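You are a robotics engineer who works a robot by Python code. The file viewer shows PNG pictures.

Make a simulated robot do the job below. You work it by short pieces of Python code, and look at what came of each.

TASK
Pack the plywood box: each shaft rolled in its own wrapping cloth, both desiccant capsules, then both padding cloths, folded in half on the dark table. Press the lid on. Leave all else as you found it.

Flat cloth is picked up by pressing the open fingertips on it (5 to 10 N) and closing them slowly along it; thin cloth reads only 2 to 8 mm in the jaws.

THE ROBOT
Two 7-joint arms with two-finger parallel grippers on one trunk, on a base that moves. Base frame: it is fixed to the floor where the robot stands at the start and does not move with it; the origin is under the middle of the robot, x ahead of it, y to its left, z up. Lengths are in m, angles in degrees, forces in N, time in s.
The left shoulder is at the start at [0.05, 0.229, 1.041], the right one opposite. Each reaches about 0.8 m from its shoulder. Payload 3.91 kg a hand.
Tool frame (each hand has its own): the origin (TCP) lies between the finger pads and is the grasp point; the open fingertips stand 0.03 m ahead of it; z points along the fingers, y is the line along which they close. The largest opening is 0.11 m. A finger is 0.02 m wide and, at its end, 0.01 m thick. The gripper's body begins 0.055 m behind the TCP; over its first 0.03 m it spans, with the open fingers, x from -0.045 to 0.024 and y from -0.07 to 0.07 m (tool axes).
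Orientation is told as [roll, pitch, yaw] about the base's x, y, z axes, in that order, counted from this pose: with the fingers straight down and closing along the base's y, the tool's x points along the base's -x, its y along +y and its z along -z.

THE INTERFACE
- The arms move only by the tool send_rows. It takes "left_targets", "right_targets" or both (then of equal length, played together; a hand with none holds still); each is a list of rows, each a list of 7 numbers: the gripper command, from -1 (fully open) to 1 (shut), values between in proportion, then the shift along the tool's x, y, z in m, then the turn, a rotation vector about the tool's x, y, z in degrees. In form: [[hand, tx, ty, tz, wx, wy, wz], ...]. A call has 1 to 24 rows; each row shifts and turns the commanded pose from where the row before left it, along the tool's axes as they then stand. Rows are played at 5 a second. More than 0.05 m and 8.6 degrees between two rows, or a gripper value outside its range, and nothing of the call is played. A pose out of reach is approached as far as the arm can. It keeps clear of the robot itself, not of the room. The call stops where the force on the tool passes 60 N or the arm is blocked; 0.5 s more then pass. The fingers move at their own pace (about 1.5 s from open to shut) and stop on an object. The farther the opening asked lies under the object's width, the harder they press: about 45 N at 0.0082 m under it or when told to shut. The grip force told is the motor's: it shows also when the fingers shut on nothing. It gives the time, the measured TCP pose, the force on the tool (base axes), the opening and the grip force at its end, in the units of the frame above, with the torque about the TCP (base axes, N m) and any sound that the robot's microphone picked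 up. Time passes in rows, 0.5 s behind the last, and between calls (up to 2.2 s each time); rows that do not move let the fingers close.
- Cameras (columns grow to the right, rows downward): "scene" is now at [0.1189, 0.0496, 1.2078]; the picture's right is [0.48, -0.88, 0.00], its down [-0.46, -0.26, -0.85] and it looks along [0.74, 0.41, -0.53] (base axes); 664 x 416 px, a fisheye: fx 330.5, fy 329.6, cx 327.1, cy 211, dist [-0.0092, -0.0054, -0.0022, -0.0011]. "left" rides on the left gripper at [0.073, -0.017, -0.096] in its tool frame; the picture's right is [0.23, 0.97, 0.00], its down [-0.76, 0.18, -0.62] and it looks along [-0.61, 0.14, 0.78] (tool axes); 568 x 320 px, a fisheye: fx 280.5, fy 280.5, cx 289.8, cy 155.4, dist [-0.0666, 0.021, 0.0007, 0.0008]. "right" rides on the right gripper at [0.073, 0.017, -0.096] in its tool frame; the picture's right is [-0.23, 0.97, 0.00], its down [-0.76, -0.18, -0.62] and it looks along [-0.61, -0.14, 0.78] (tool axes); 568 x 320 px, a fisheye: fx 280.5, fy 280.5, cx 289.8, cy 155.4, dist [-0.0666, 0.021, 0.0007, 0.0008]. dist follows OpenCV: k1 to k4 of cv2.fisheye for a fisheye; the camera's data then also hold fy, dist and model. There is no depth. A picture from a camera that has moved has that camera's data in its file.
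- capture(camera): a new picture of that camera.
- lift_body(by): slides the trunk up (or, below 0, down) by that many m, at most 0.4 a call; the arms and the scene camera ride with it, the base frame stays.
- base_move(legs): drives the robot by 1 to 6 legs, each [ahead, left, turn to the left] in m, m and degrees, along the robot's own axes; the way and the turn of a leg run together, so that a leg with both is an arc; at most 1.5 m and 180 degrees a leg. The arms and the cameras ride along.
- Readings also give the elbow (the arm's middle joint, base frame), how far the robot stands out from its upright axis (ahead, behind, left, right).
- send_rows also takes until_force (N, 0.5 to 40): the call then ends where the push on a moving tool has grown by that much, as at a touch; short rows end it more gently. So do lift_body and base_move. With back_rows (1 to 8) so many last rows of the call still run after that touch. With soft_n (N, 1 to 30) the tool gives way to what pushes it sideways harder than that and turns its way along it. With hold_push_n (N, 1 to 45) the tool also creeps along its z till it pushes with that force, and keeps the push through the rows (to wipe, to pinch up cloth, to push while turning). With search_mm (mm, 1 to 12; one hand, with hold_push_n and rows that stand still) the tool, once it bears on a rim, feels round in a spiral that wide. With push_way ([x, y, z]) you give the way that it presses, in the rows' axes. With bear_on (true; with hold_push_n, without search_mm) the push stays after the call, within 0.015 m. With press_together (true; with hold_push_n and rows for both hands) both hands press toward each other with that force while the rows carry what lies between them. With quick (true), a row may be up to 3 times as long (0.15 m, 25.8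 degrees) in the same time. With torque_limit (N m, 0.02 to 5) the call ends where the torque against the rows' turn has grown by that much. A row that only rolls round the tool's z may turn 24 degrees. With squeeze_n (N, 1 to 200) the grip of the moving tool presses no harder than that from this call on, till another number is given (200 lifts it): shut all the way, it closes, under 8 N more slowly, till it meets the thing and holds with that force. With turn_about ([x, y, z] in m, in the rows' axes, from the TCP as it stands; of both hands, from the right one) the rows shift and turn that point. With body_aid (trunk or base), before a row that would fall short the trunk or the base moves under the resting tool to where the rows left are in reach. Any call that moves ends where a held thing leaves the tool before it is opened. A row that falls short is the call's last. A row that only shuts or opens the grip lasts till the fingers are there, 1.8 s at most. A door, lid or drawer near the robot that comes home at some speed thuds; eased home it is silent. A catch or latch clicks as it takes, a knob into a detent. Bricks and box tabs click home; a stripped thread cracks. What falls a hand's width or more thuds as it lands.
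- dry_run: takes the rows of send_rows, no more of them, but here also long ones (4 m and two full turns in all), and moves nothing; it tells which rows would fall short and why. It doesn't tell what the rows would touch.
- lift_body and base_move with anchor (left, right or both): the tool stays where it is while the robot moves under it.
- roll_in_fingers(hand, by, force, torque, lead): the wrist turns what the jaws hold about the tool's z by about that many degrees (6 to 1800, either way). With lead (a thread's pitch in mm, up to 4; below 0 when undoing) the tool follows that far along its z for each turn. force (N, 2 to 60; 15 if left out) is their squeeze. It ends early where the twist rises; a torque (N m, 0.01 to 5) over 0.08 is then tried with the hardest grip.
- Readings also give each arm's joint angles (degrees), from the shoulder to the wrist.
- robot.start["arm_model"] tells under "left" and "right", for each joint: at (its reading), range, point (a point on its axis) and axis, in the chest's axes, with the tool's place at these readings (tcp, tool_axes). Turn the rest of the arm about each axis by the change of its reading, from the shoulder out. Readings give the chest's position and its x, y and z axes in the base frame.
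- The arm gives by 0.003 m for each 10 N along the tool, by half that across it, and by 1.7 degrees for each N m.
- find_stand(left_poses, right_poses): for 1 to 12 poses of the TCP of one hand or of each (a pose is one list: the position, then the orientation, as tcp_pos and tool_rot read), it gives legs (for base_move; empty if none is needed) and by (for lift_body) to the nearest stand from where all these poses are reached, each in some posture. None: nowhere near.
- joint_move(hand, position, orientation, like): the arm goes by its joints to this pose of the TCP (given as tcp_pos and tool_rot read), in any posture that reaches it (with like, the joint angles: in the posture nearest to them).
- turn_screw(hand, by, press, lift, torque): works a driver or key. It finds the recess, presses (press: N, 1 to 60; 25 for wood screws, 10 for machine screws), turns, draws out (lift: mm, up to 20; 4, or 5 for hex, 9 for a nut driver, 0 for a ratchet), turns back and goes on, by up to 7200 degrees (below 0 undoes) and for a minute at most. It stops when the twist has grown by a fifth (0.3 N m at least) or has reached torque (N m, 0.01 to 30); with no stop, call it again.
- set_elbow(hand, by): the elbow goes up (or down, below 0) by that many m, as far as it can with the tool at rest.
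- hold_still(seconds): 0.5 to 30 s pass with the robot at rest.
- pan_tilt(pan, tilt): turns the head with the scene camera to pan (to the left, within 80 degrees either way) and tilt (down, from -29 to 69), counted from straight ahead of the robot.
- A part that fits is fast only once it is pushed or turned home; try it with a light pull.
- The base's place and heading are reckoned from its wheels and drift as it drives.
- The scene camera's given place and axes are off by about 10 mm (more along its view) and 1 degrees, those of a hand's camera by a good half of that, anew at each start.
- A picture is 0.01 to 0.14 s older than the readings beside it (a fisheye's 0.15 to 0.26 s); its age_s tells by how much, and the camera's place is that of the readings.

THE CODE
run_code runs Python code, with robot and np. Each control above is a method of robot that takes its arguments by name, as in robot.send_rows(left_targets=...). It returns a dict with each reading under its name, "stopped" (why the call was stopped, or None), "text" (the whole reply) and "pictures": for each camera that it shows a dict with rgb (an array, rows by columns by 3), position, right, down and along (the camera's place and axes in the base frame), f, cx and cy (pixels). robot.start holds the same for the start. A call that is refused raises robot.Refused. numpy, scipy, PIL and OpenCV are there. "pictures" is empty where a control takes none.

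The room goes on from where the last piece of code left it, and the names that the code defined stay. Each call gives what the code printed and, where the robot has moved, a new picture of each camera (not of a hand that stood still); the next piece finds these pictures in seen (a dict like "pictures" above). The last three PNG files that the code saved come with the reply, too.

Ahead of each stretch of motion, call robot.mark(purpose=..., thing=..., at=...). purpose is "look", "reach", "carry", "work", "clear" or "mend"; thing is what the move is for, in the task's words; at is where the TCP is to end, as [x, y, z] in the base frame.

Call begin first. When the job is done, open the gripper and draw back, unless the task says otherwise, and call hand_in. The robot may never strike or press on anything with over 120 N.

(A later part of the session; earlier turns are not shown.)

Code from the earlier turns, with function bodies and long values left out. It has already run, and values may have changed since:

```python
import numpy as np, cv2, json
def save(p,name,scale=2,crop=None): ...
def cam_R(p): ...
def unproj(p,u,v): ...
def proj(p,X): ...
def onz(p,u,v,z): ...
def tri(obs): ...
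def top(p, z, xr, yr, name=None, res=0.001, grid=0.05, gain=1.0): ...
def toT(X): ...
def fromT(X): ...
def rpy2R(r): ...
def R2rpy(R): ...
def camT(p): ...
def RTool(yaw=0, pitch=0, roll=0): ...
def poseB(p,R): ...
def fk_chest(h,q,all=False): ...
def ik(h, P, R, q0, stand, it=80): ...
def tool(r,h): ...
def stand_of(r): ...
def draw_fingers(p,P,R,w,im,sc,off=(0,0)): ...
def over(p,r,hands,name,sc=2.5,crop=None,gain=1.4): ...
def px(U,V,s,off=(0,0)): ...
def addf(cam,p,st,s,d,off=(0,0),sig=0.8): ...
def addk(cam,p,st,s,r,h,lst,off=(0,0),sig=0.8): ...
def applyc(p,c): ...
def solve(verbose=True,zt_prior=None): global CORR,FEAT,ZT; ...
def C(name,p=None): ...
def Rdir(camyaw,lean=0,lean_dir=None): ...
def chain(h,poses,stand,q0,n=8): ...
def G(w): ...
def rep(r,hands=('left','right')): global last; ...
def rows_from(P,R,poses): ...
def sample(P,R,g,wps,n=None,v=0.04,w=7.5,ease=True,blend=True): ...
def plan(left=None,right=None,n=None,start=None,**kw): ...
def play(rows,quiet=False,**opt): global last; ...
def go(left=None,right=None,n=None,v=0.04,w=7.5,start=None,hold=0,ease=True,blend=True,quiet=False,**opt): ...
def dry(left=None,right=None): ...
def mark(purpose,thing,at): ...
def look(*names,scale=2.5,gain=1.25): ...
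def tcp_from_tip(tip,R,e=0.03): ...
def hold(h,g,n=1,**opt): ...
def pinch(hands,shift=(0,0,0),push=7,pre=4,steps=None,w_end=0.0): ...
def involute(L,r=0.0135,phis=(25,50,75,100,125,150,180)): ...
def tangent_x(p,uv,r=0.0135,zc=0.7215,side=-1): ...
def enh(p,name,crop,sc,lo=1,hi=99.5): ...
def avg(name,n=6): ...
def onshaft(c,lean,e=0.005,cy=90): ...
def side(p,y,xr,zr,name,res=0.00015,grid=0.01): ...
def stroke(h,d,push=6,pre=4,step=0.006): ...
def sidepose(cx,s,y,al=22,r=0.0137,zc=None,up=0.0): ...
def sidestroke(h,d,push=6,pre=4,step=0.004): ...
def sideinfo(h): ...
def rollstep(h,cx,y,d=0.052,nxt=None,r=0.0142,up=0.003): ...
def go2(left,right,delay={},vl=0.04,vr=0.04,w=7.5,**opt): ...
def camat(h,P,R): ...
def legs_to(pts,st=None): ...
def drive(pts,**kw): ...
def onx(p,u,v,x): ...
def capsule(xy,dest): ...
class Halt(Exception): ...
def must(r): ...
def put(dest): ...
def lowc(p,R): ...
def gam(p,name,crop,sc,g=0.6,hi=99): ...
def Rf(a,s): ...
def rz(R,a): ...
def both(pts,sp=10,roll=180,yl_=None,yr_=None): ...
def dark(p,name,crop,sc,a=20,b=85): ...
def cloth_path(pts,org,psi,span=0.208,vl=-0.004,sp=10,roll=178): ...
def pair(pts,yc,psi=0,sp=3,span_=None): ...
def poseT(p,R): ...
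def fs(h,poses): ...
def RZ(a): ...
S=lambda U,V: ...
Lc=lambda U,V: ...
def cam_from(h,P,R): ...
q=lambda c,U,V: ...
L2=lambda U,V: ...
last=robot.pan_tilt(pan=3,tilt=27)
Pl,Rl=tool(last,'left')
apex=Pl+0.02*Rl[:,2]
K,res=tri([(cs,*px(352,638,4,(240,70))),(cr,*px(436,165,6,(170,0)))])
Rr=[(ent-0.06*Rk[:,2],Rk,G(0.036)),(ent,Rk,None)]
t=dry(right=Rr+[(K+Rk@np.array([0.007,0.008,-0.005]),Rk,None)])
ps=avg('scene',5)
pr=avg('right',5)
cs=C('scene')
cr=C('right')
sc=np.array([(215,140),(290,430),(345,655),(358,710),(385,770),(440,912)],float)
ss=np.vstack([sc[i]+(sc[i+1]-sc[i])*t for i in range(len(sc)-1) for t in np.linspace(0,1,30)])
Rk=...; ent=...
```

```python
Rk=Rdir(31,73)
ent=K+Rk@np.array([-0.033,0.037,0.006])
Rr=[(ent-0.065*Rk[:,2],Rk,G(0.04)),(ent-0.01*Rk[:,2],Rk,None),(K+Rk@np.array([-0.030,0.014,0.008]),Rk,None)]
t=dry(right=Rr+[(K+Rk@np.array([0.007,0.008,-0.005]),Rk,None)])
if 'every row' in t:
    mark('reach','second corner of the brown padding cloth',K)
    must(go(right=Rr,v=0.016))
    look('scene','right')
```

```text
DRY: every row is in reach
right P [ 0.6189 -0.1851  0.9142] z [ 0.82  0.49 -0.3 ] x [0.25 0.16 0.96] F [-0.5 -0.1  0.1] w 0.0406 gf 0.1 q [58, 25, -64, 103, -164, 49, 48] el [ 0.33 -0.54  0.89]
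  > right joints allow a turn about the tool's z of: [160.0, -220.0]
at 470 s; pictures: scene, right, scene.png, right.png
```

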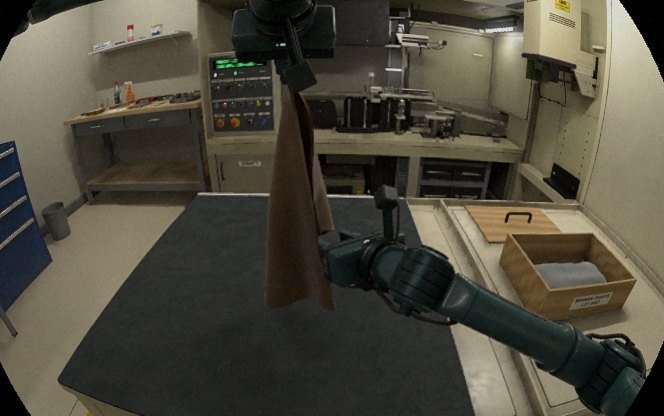

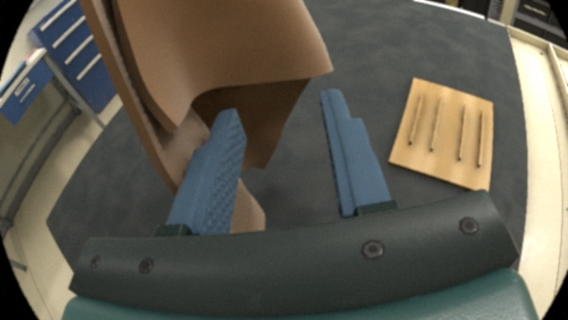

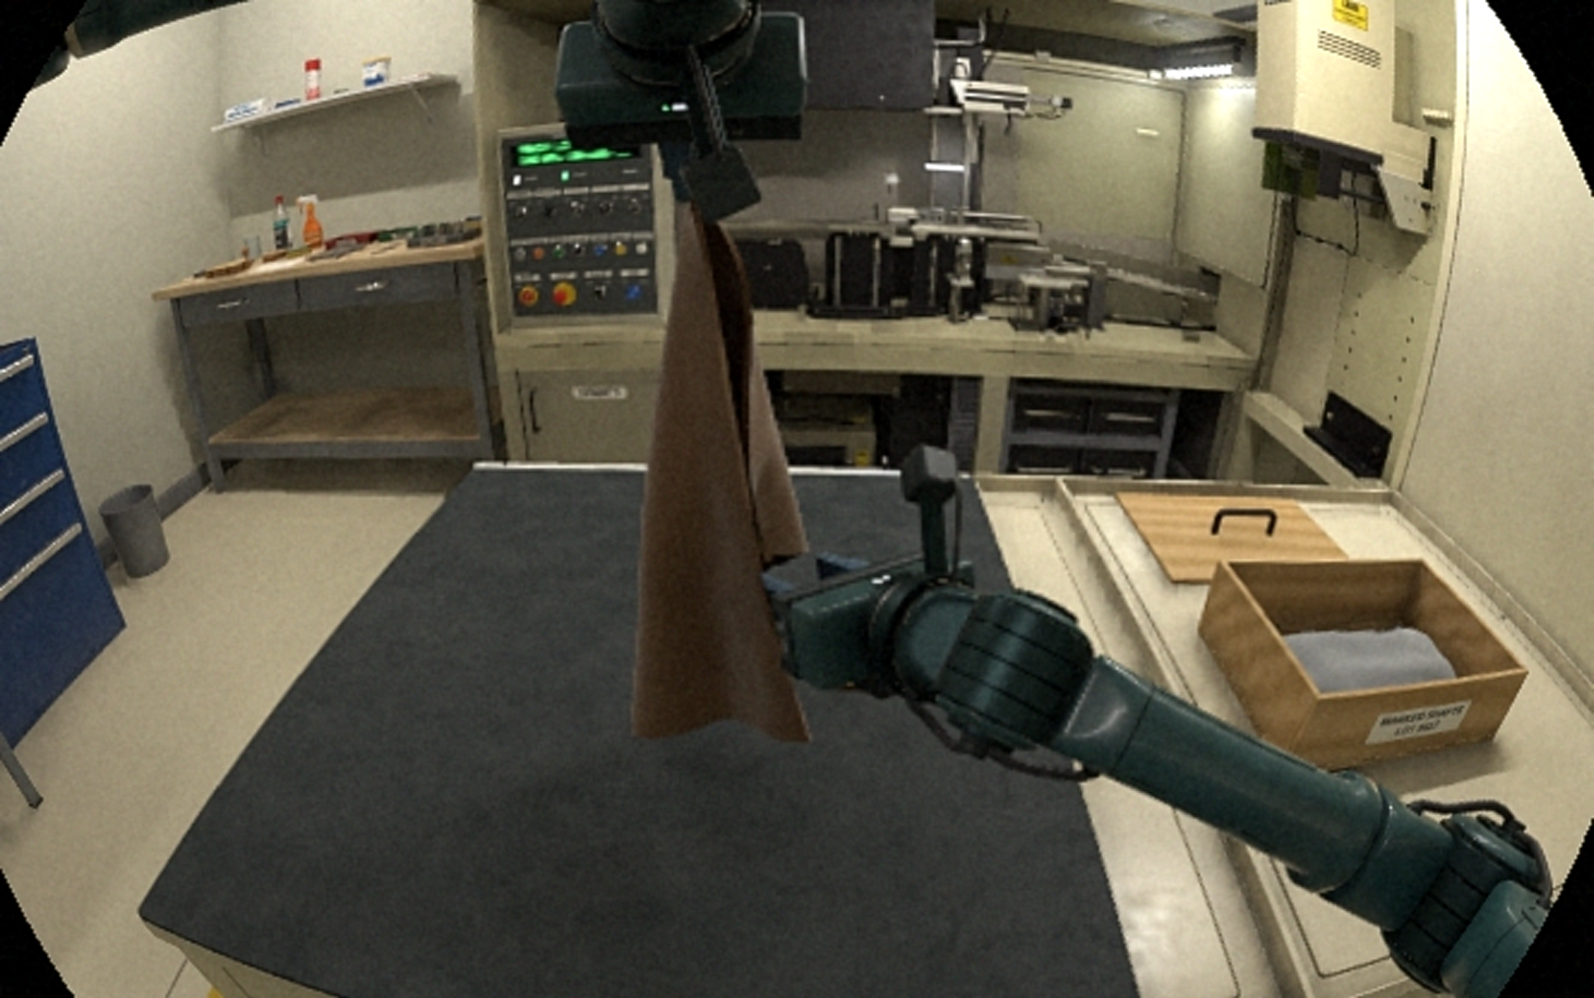

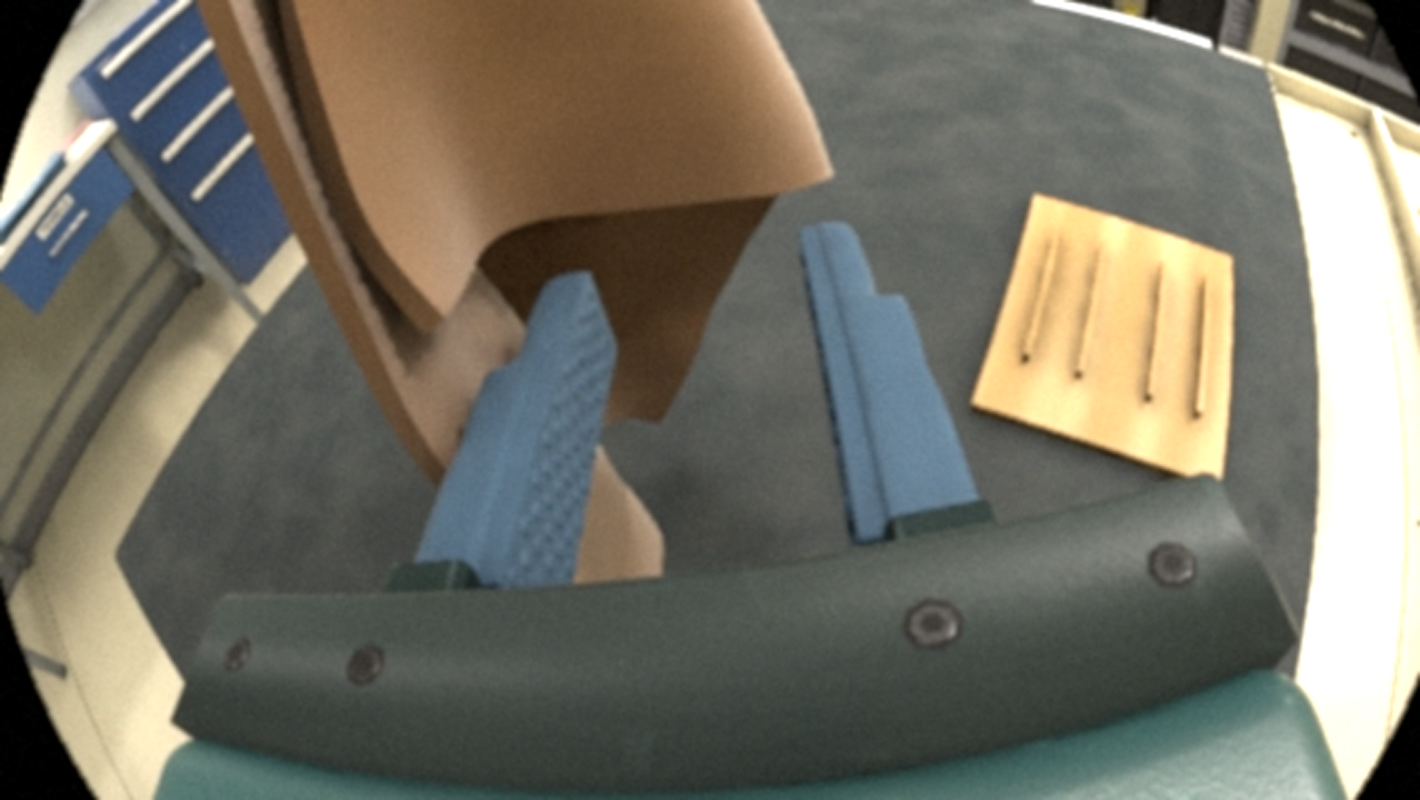

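```python
ps=avg('scene',5); pr=avg('right',5); cs=C('scene'); cr=C('right')
gam(pr,'r.png',(70,0,370,240),4,g=0.7,hi=99.5); gam(ps,'s.png',(290,150,370,315),7,g=0.7,hi=85)
```

```text
at 470 s; pictures: r.png, s.png
```

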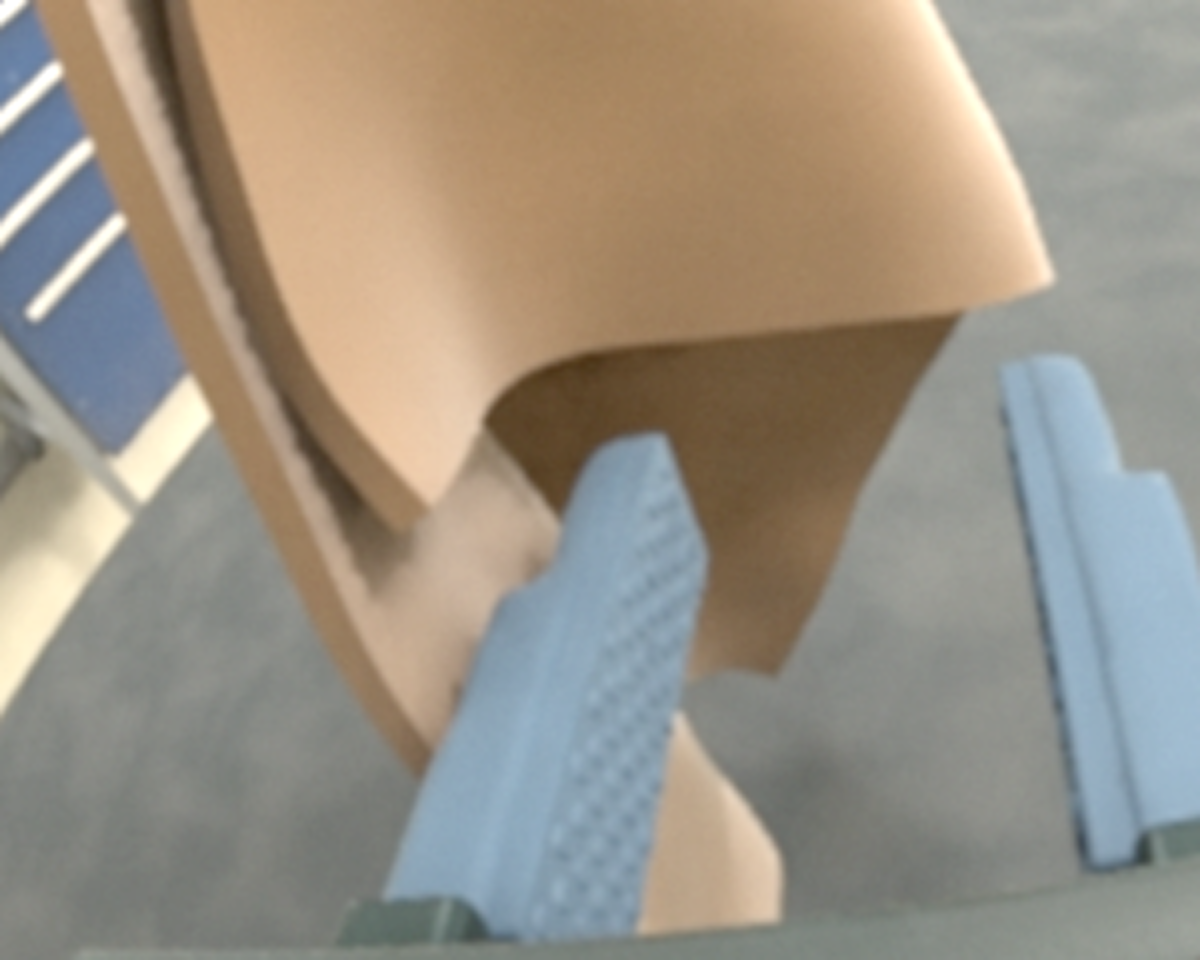

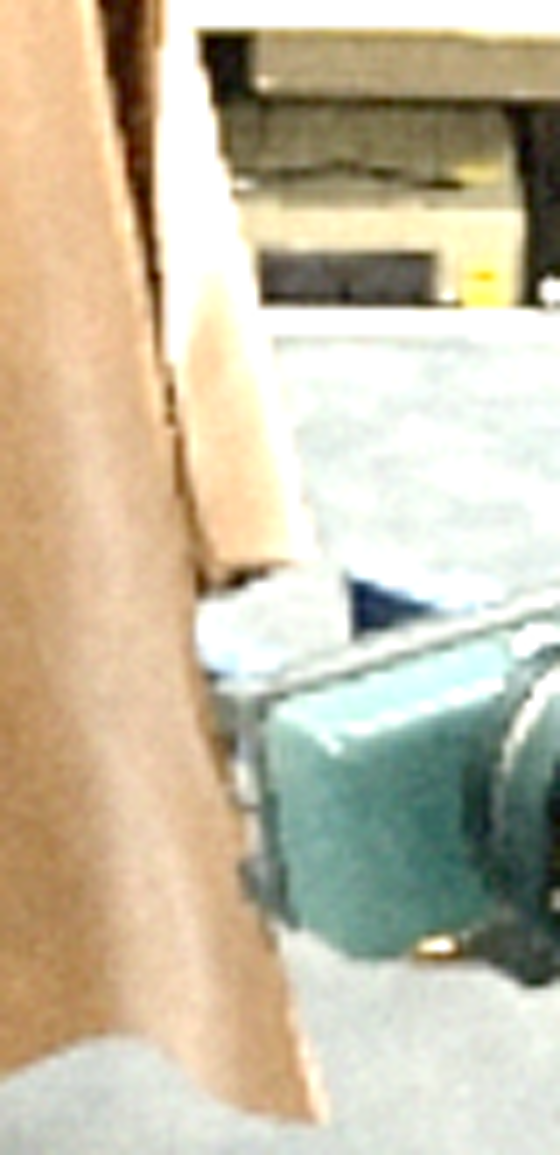

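```python
P,R=tool(last,'right')
Rr=[(P+R@np.array([-0.002,-0.036,-0.004]),Rk,None)]
t=dry(right=Rr)
if 'every row' in t:
    mark('reach','second corner of the brown padding cloth',K)
    must(go(right=Rr,v=0.012))
    look('scene','right')
```

```text
DRY: right hand would fall short: row 1 (row 1: joint 5 at its end (1 is at the shoulder); short by 0.032 m and 0.0 degrees; another posture of the arm reaches the last pose; with body_aid the robot looks for a place from which the rows are in reach)
at 470 s; pictures: scene
```

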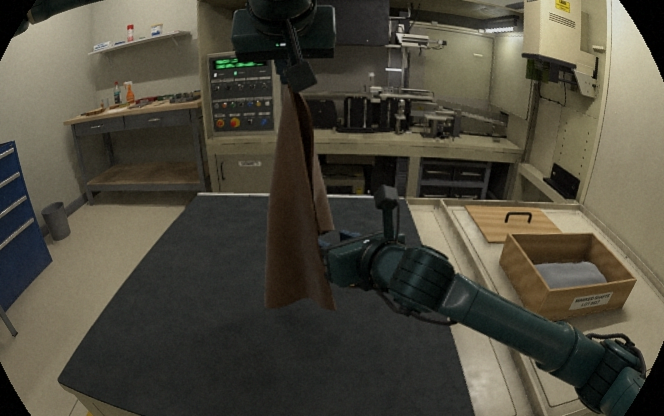

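```python
Pl,Rl=tool(last,'left')
L=[(Pl+0.037*Rk[:,1],None,None)]
t=dry(left=L)
if 'every row' in t:
    mark('work','brown padding cloth: part its corner from the wing',L[0][0])
    must(go(left=L,v=0.01,hold=2))
    look('scene','right')
```

```text
DRY: every row is in reach
left P [ 0.6488 -0.1522  1.1847] z [ 0.83  0.07 -0.56] x [-0.56 -0.05 -0.83] F [ 0.  -0.4 -0.5] w 0.0024 gf 45.1 q [140, 8, -119, 72, 91, -64, 68] el [0.3  0.06 1.27]
  > left joints allow a turn about the tool's z of: [240.0, -100.0]
at 473 s; pictures: scene, left, scene.png, right.png
```

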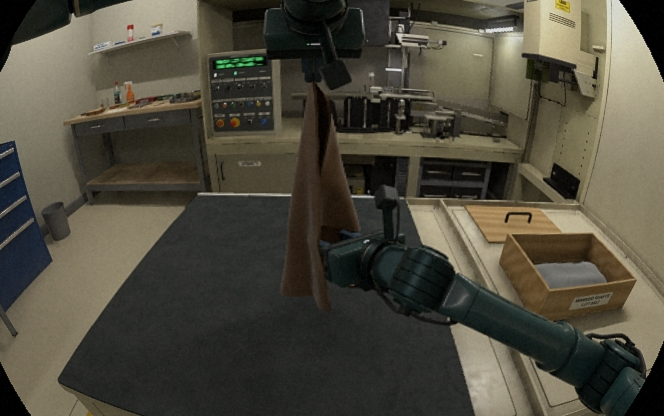

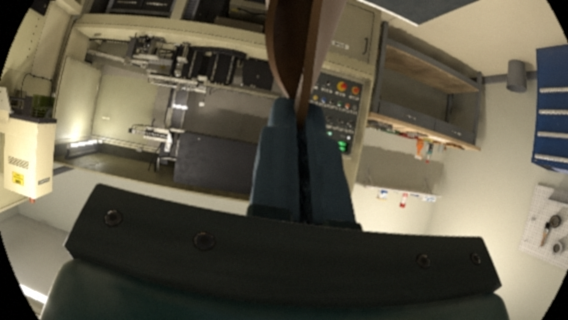

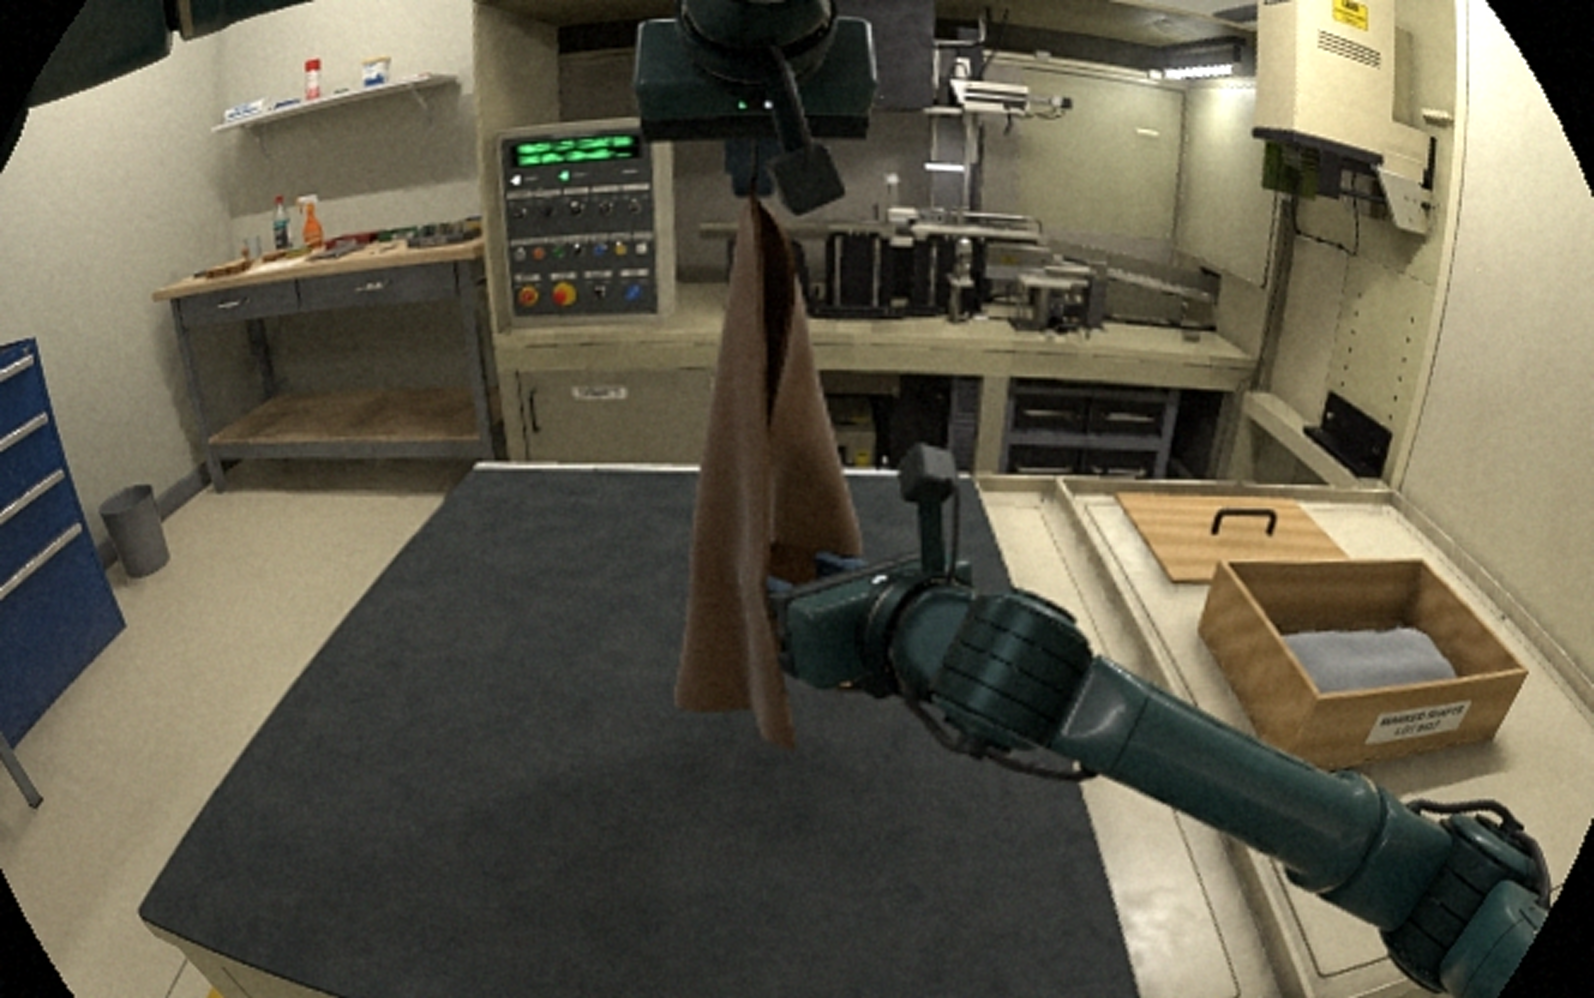

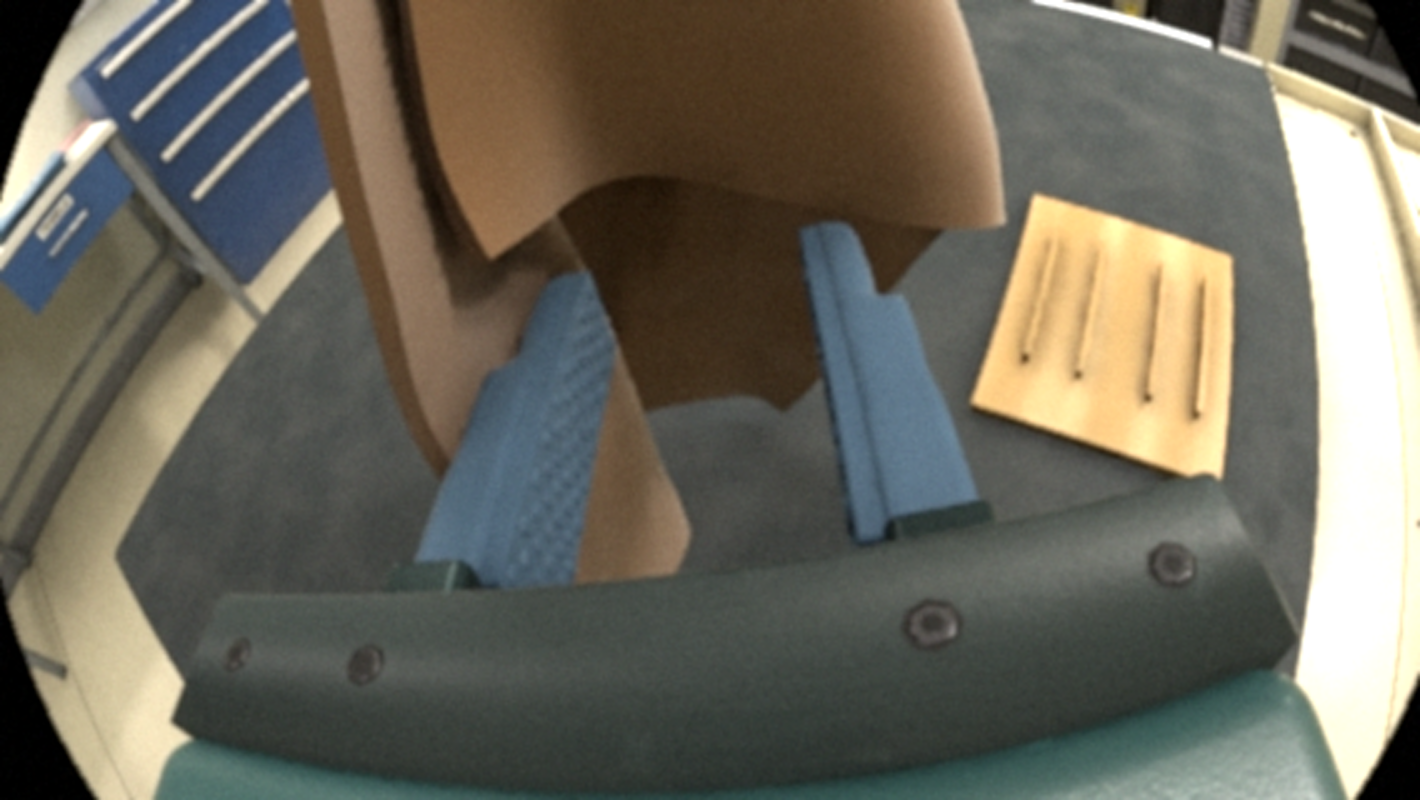

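```python
Pl,Rl=tool(last,'left'); apex=Pl+0.02*Rl[:,2]
def about(a,d=np.zeros(3)):
    R=RZ(a)@Rl; return (apex+d-0.02*R[:,2],R,None)
L=[about(22),about(45,np.array([0.0,0.003,0]))]
t=dry(left=L)
if 'every row' in t:
    mark('work','brown padding cloth: part its corner from the wing',L[-1][0])
    must(go(left=L,v=0.01,w=5,hold=2))
    look('scene','right')
```

```text
DRY: left hand would fall short: row 2 (row 2: the arm would meet the robot's body; short by 0.001 m and 5.0 degrees; the last pose is in reach with the trunk moved by 0.05 m; with body_aid the robot looks for a place from which the rows are in reach)
at 475 s; pictures: scene
```

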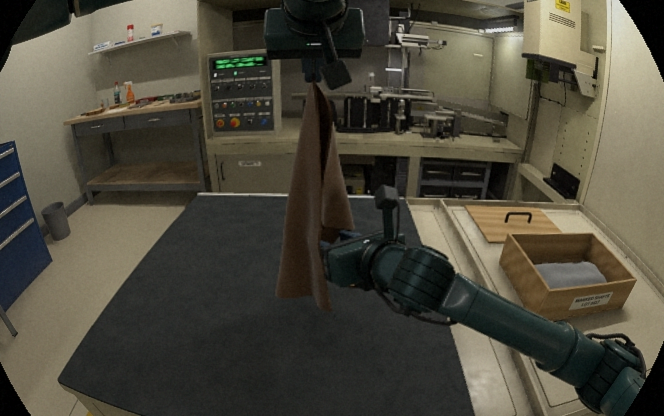

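```python
pr=avg('right',3); gam(pr,'r0.png',(70,0,420,240),3,g=0.7,hi=99.5)
L=[about(18),about(36,np.array([0.0,0.0,0]))]
t=dry(left=L)
if 'every row' in t:
    mark('work','brown padding cloth: part its corner from the wing',L[-1][0])
    must(go(left=L,v=0.01,w=4.5,hold=3))
    look('scene','right')
```

```text
DRY: every row is in reach
left P [ 0.6533 -0.1617  1.1851] z [ 0.63  0.54 -0.56] x [-0.42 -0.37 -0.83] F [-0.  -0.5 -0.6] w 0.0024 gf 45.3 q [129, -15, -120, 35, 88, -94, 79] el [ 0.32 -0.06  1.22]
  > left joints allow a turn about the tool's z of: [250.0, -90.0]
at 481 s; pictures: scene, left, r0.png, scene.png, right.png
```

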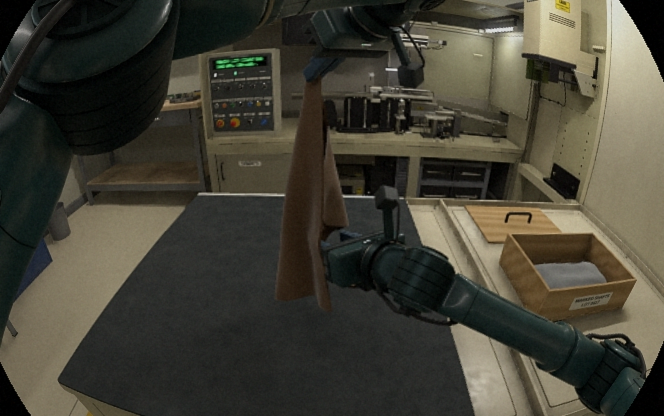

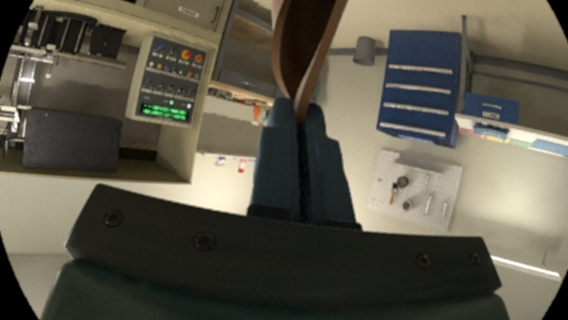

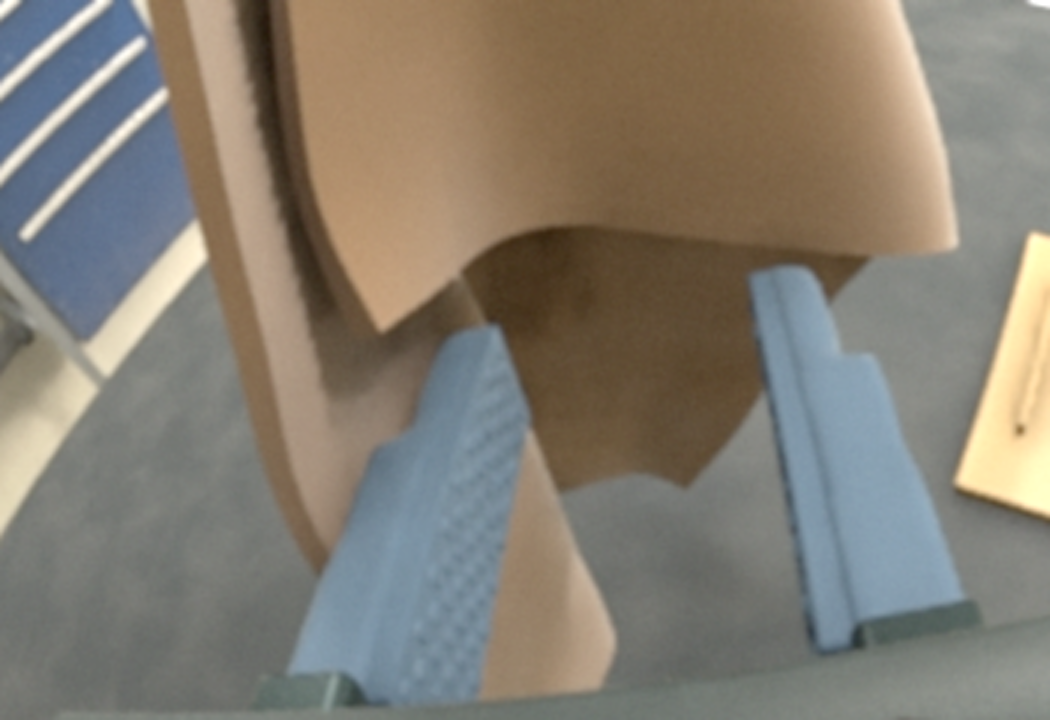

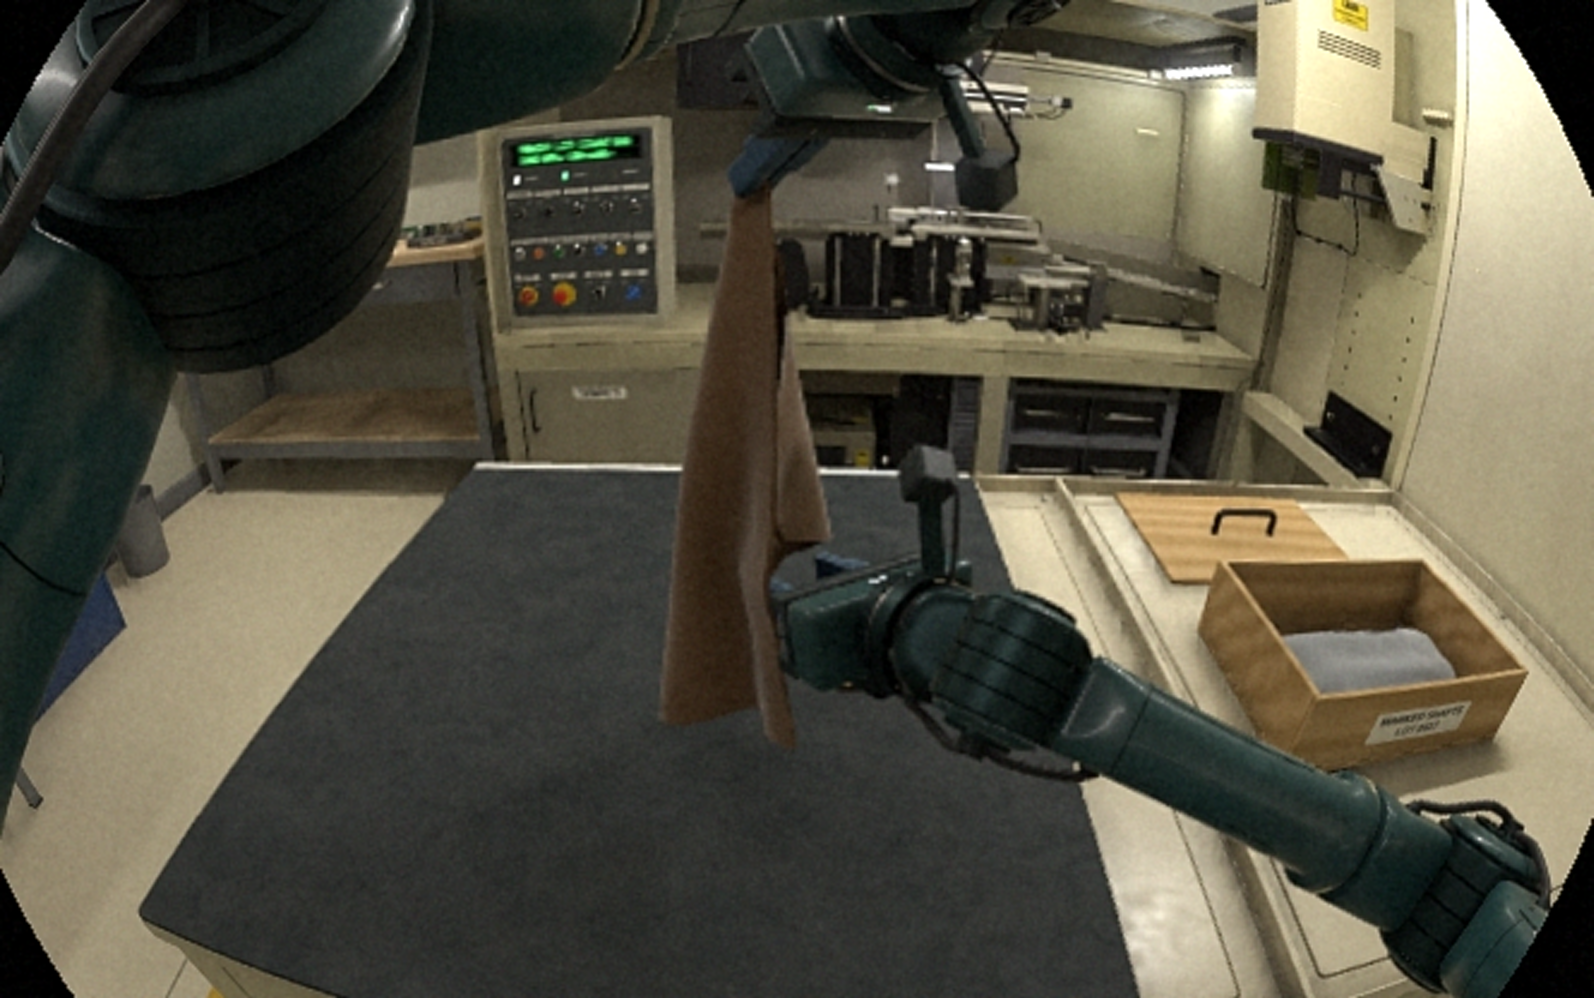

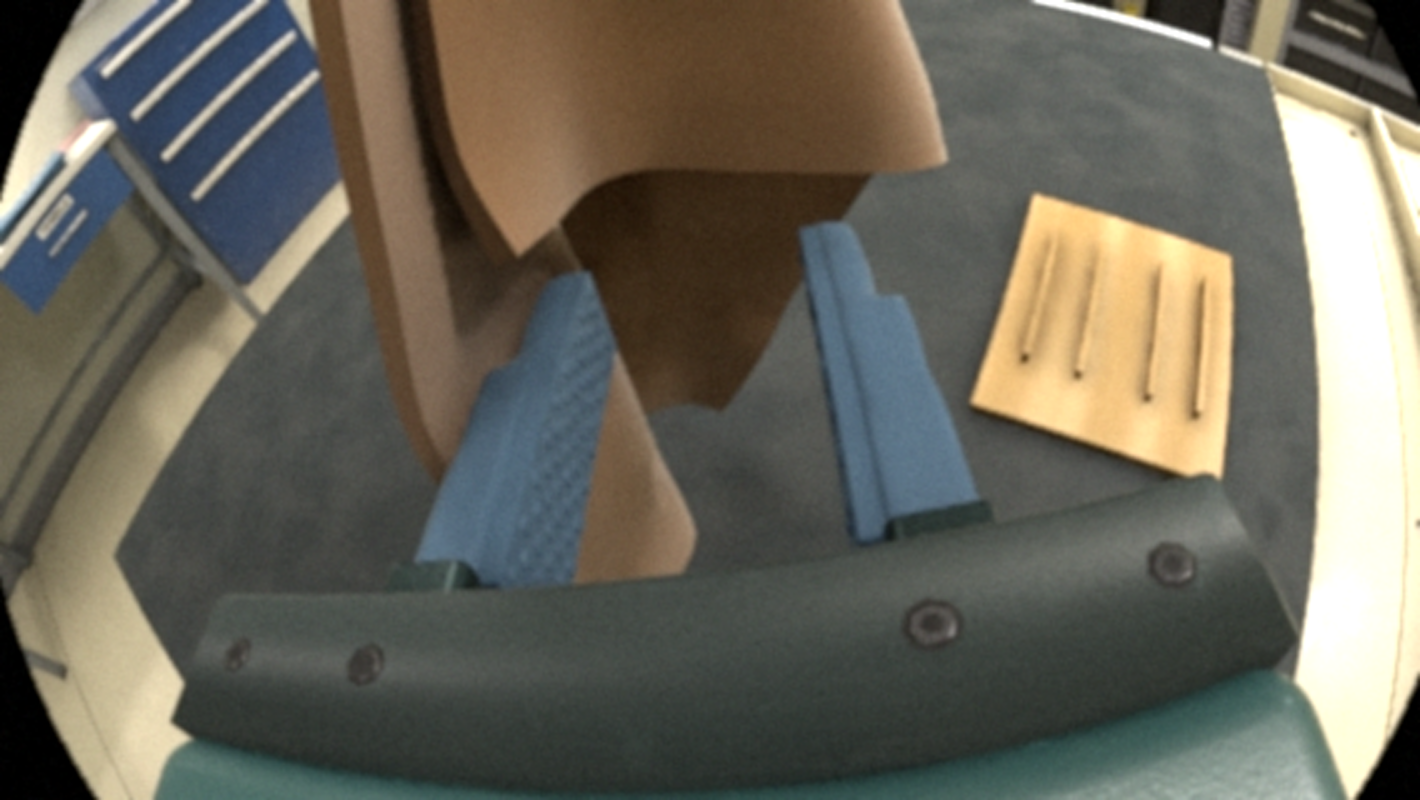

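```python
ps=avg('scene',5); pr=avg('right',5); cs=C('scene'); cr=C('right')
gam(pr,'r.png',(110,0,330,200),5,g=0.6,hi=99.5); gam(ps,'s.png',(300,190,370,270),13,g=0.7,hi=90)
P,R=tool(last,'right'); Pl,Rl=tool(last,'left'); apex=Pl+0.02*Rl[:,2]
for nm,U,V in (('corner',517,255),('hem',590,190),('hem',660,170),('edge',450,140),('wing edge',365,250),('wing edge',330,60)):
    for z in (0.93,0.94,0.95,0.96,0.98):
        p=onz(cr,*px(U,V,2.5),z); print(nm,p.round(3),'len',np.linalg.norm(p-apex).round(3),(proj(cs,p)*2.4).round(),'tool',(R.T@(p-P)).round(3))
```

```text
corner [ 0.624 -0.148  0.93 ] len 0.247 [749. 564.] tool [ 0.022 -0.029  0.018]
corner [ 0.617 -0.159  0.94 ] len 0.239 [766. 557.] tool [ 0.028 -0.023  0.004]
corner [ 0.61 -0.17  0.95] len 0.231 [783. 549.] tool [ 0.034 -0.017 -0.01 ]
corner [ 0.604 -0.182  0.96 ] len 0.225 [800. 540.] tool [ 0.04  -0.011 -0.024]
corner [ 0.59  -0.204  0.98 ] len 0.215 [839. 522.] tool [ 0.053  0.002 -0.052]
hem [ 0.642 -0.153  0.93 ] len 0.245 [758. 550.] tool [ 0.026 -0.016  0.03 ]
hem [ 0.633 -0.163  0.94 ] len 0.236 [773. 544.] tool [ 0.032 -0.011  0.015]
hem [ 0.624 -0.174  0.95 ] len 0.229 [789. 538.] tool [ 0.037 -0.007 -0.001]
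hem [ 0.615 -0.184  0.96 ] len 0.222 [805. 531.] tool [ 0.043 -0.002 -0.016]
hem [ 0.597 -0.206  0.98 ] len 0.213 [841. 517.] tool [ 0.054  0.007 -0.047]
hem [ 0.65  -0.164  0.93 ] len 0.245 [775. 545.] tool [ 0.026 -0.002  0.031]
hem [ 0.64  -0.173  0.94 ] len 0.236 [788. 539.] tool [0.032 0.001 0.016]
hem [ 0.63  -0.182  0.95 ] len 0.229 [802. 534.] tool [0.037 0.004 0.   ]
hem [ 0.62  -0.191  0.96 ] len 0.222 [816. 528.] tool [ 0.043  0.006 -0.016]
hem [ 0.6  -0.21  0.98] len 0.213 [848. 515.] tool [ 0.054  0.012 -0.047]
edge [ 0.653 -0.1    0.93 ] len 0.25 [683. 541.] tool [ 0.037 -0.056  0.065]
edge [ 0.642 -0.117  0.94 ] len 0.237 [705. 536.] tool [ 0.041 -0.046  0.045]
edge [ 0.632 -0.134  0.95 ] len 0.227 [729. 531.] tool [ 0.045 -0.036  0.025]
edge [ 0.622 -0.152  0.96 ] len 0.218 [754. 526.] tool [ 0.05  -0.027  0.005]
edge [ 0.601 -0.186  0.98 ] len 0.208 [809. 514.] tool [ 0.058 -0.008 -0.035]
wing edge [ 0.616 -0.105  0.93 ] len 0.253 [682. 569.] tool [ 0.027 -0.07   0.033]
wing edge [ 0.611 -0.121  0.94 ] len 0.242 [705. 561.] tool [ 0.032 -0.059  0.017]
wing edge [ 0.605 -0.138  0.95 ] len 0.232 [730. 552.] tool [ 0.038 -0.047  0.001]
wing edge [ 0.599 -0.155  0.96 ] len 0.224 [756. 543.] tool [ 0.043 -0.036 -0.015]
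wing edge [ 0.588 -0.188  0.98 ] len 0.212 [812. 524.] tool [ 0.054 -0.013 -0.047]
wing edge [0.7   0.032 0.93 ] len 0.307 [525. 508.] tool [ 0.069 -0.145  0.168]
wing edge [ 0.683 -0.002  0.94 ] len 0.278 [558. 507.] tool [ 0.069 -0.124  0.135]
wing edge [ 0.667 -0.036  0.95 ] len 0.252 [596. 505.] tool [ 0.069 -0.103  0.102]
wing edge [ 0.651 -0.07   0.96 ] len 0.229 [637. 504.] tool [ 0.07  -0.082  0.069]
wing edge [ 0.618 -0.139  0.98 ] len 0.2 [731. 500.] tool [ 0.07  -0.04   0.002]
at 481 s; pictures: r.png, s.png
```

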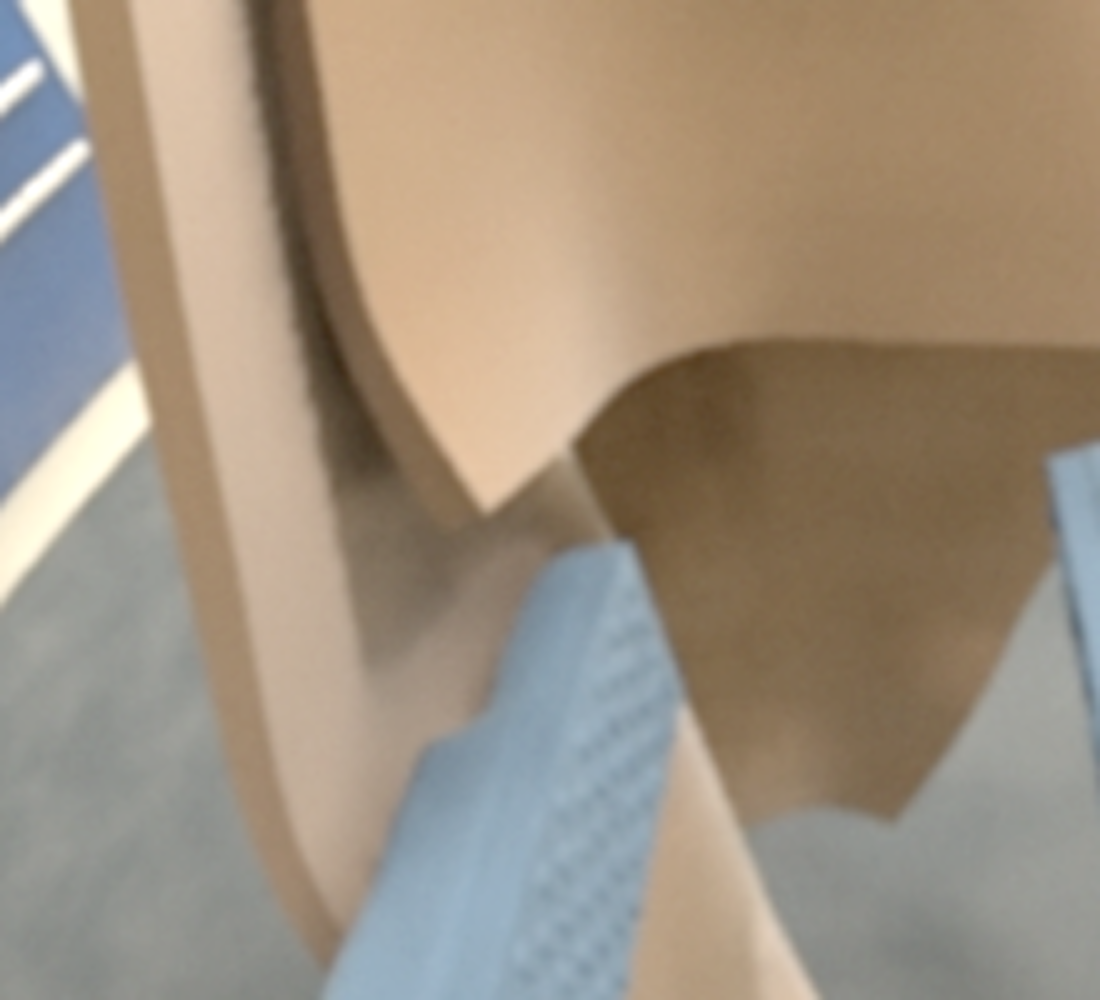

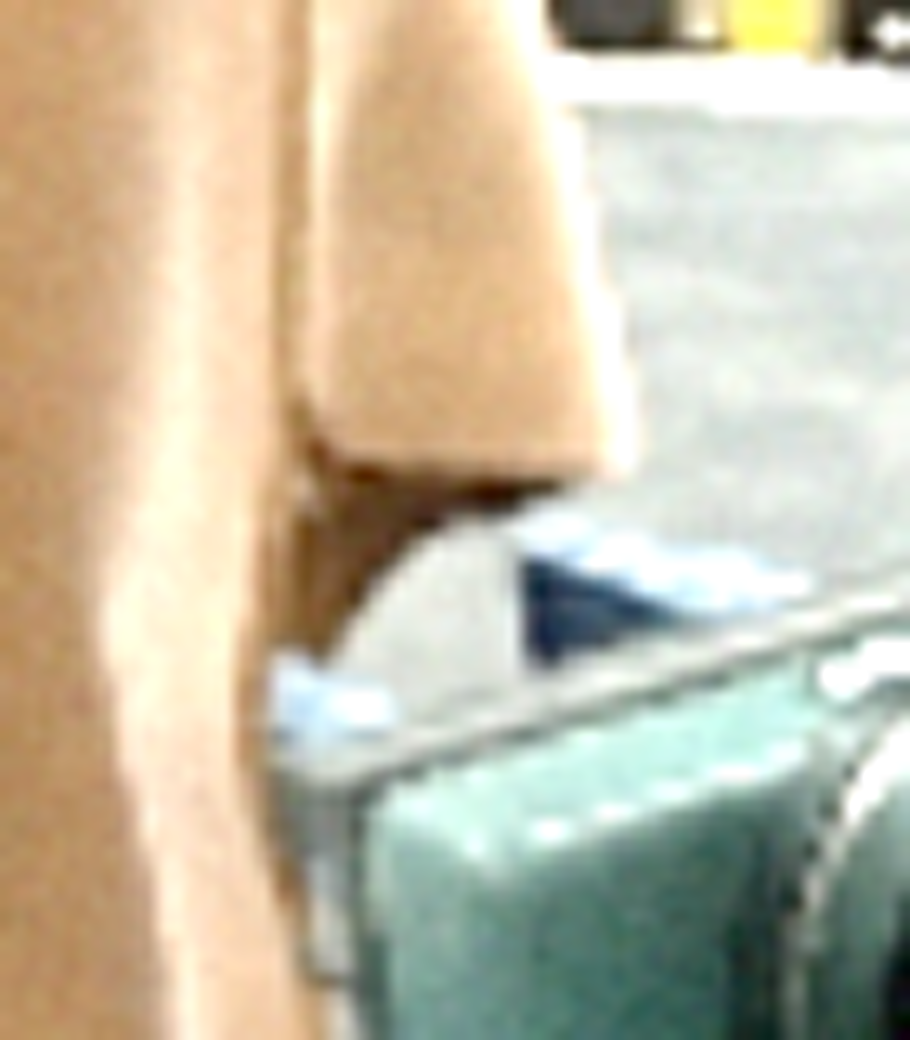

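```python
P,R=tool(last,'right')
Rr=[(P+R@np.array([0.004,0.0,0.0]),Rk,G(0.056)),(P+R@np.array([0.022,0.0,-0.002]),Rk,None),(P+R@np.array([0.040,0.0,-0.008]),Rk,None)]
t=dry(right=Rr)
if 'every row' in t:
    mark('reach','second corner of the brown padding cloth',Rr[-1][0])
    rows=rows_from(P,R,[(P,Rk,G(0.056)),(Rr[0][0],Rk,G(0.056))]+[(P+R@np.array([x,0,z]),Rk,G(0.056)) for x,z in ((0.012,0),(0.022,-0.001),(0.032,-0.004),(0.040,-0.008))])
    must(play({'right':rows}))
    pr=avg('right',3); gam(pr,'r.png',(110,0,420,240),4,g=0.6,hi=99.5)
```

```text
DRY: every row is in reach
right P [ 0.6217 -0.1832  0.9545] z [ 0.82  0.5  -0.29] x [0.25 0.15 0.96] F [-0.6 -0.1 -0.1] w 0.0564 gf 0.0 q [62, 24, -61, 103, -158, 52, 45] el [ 0.34 -0.53  0.91]
  > right joints allow a turn about the tool's z of: [160.0, -260.0]
at 482 s; pictures: scene, right, r.png
```

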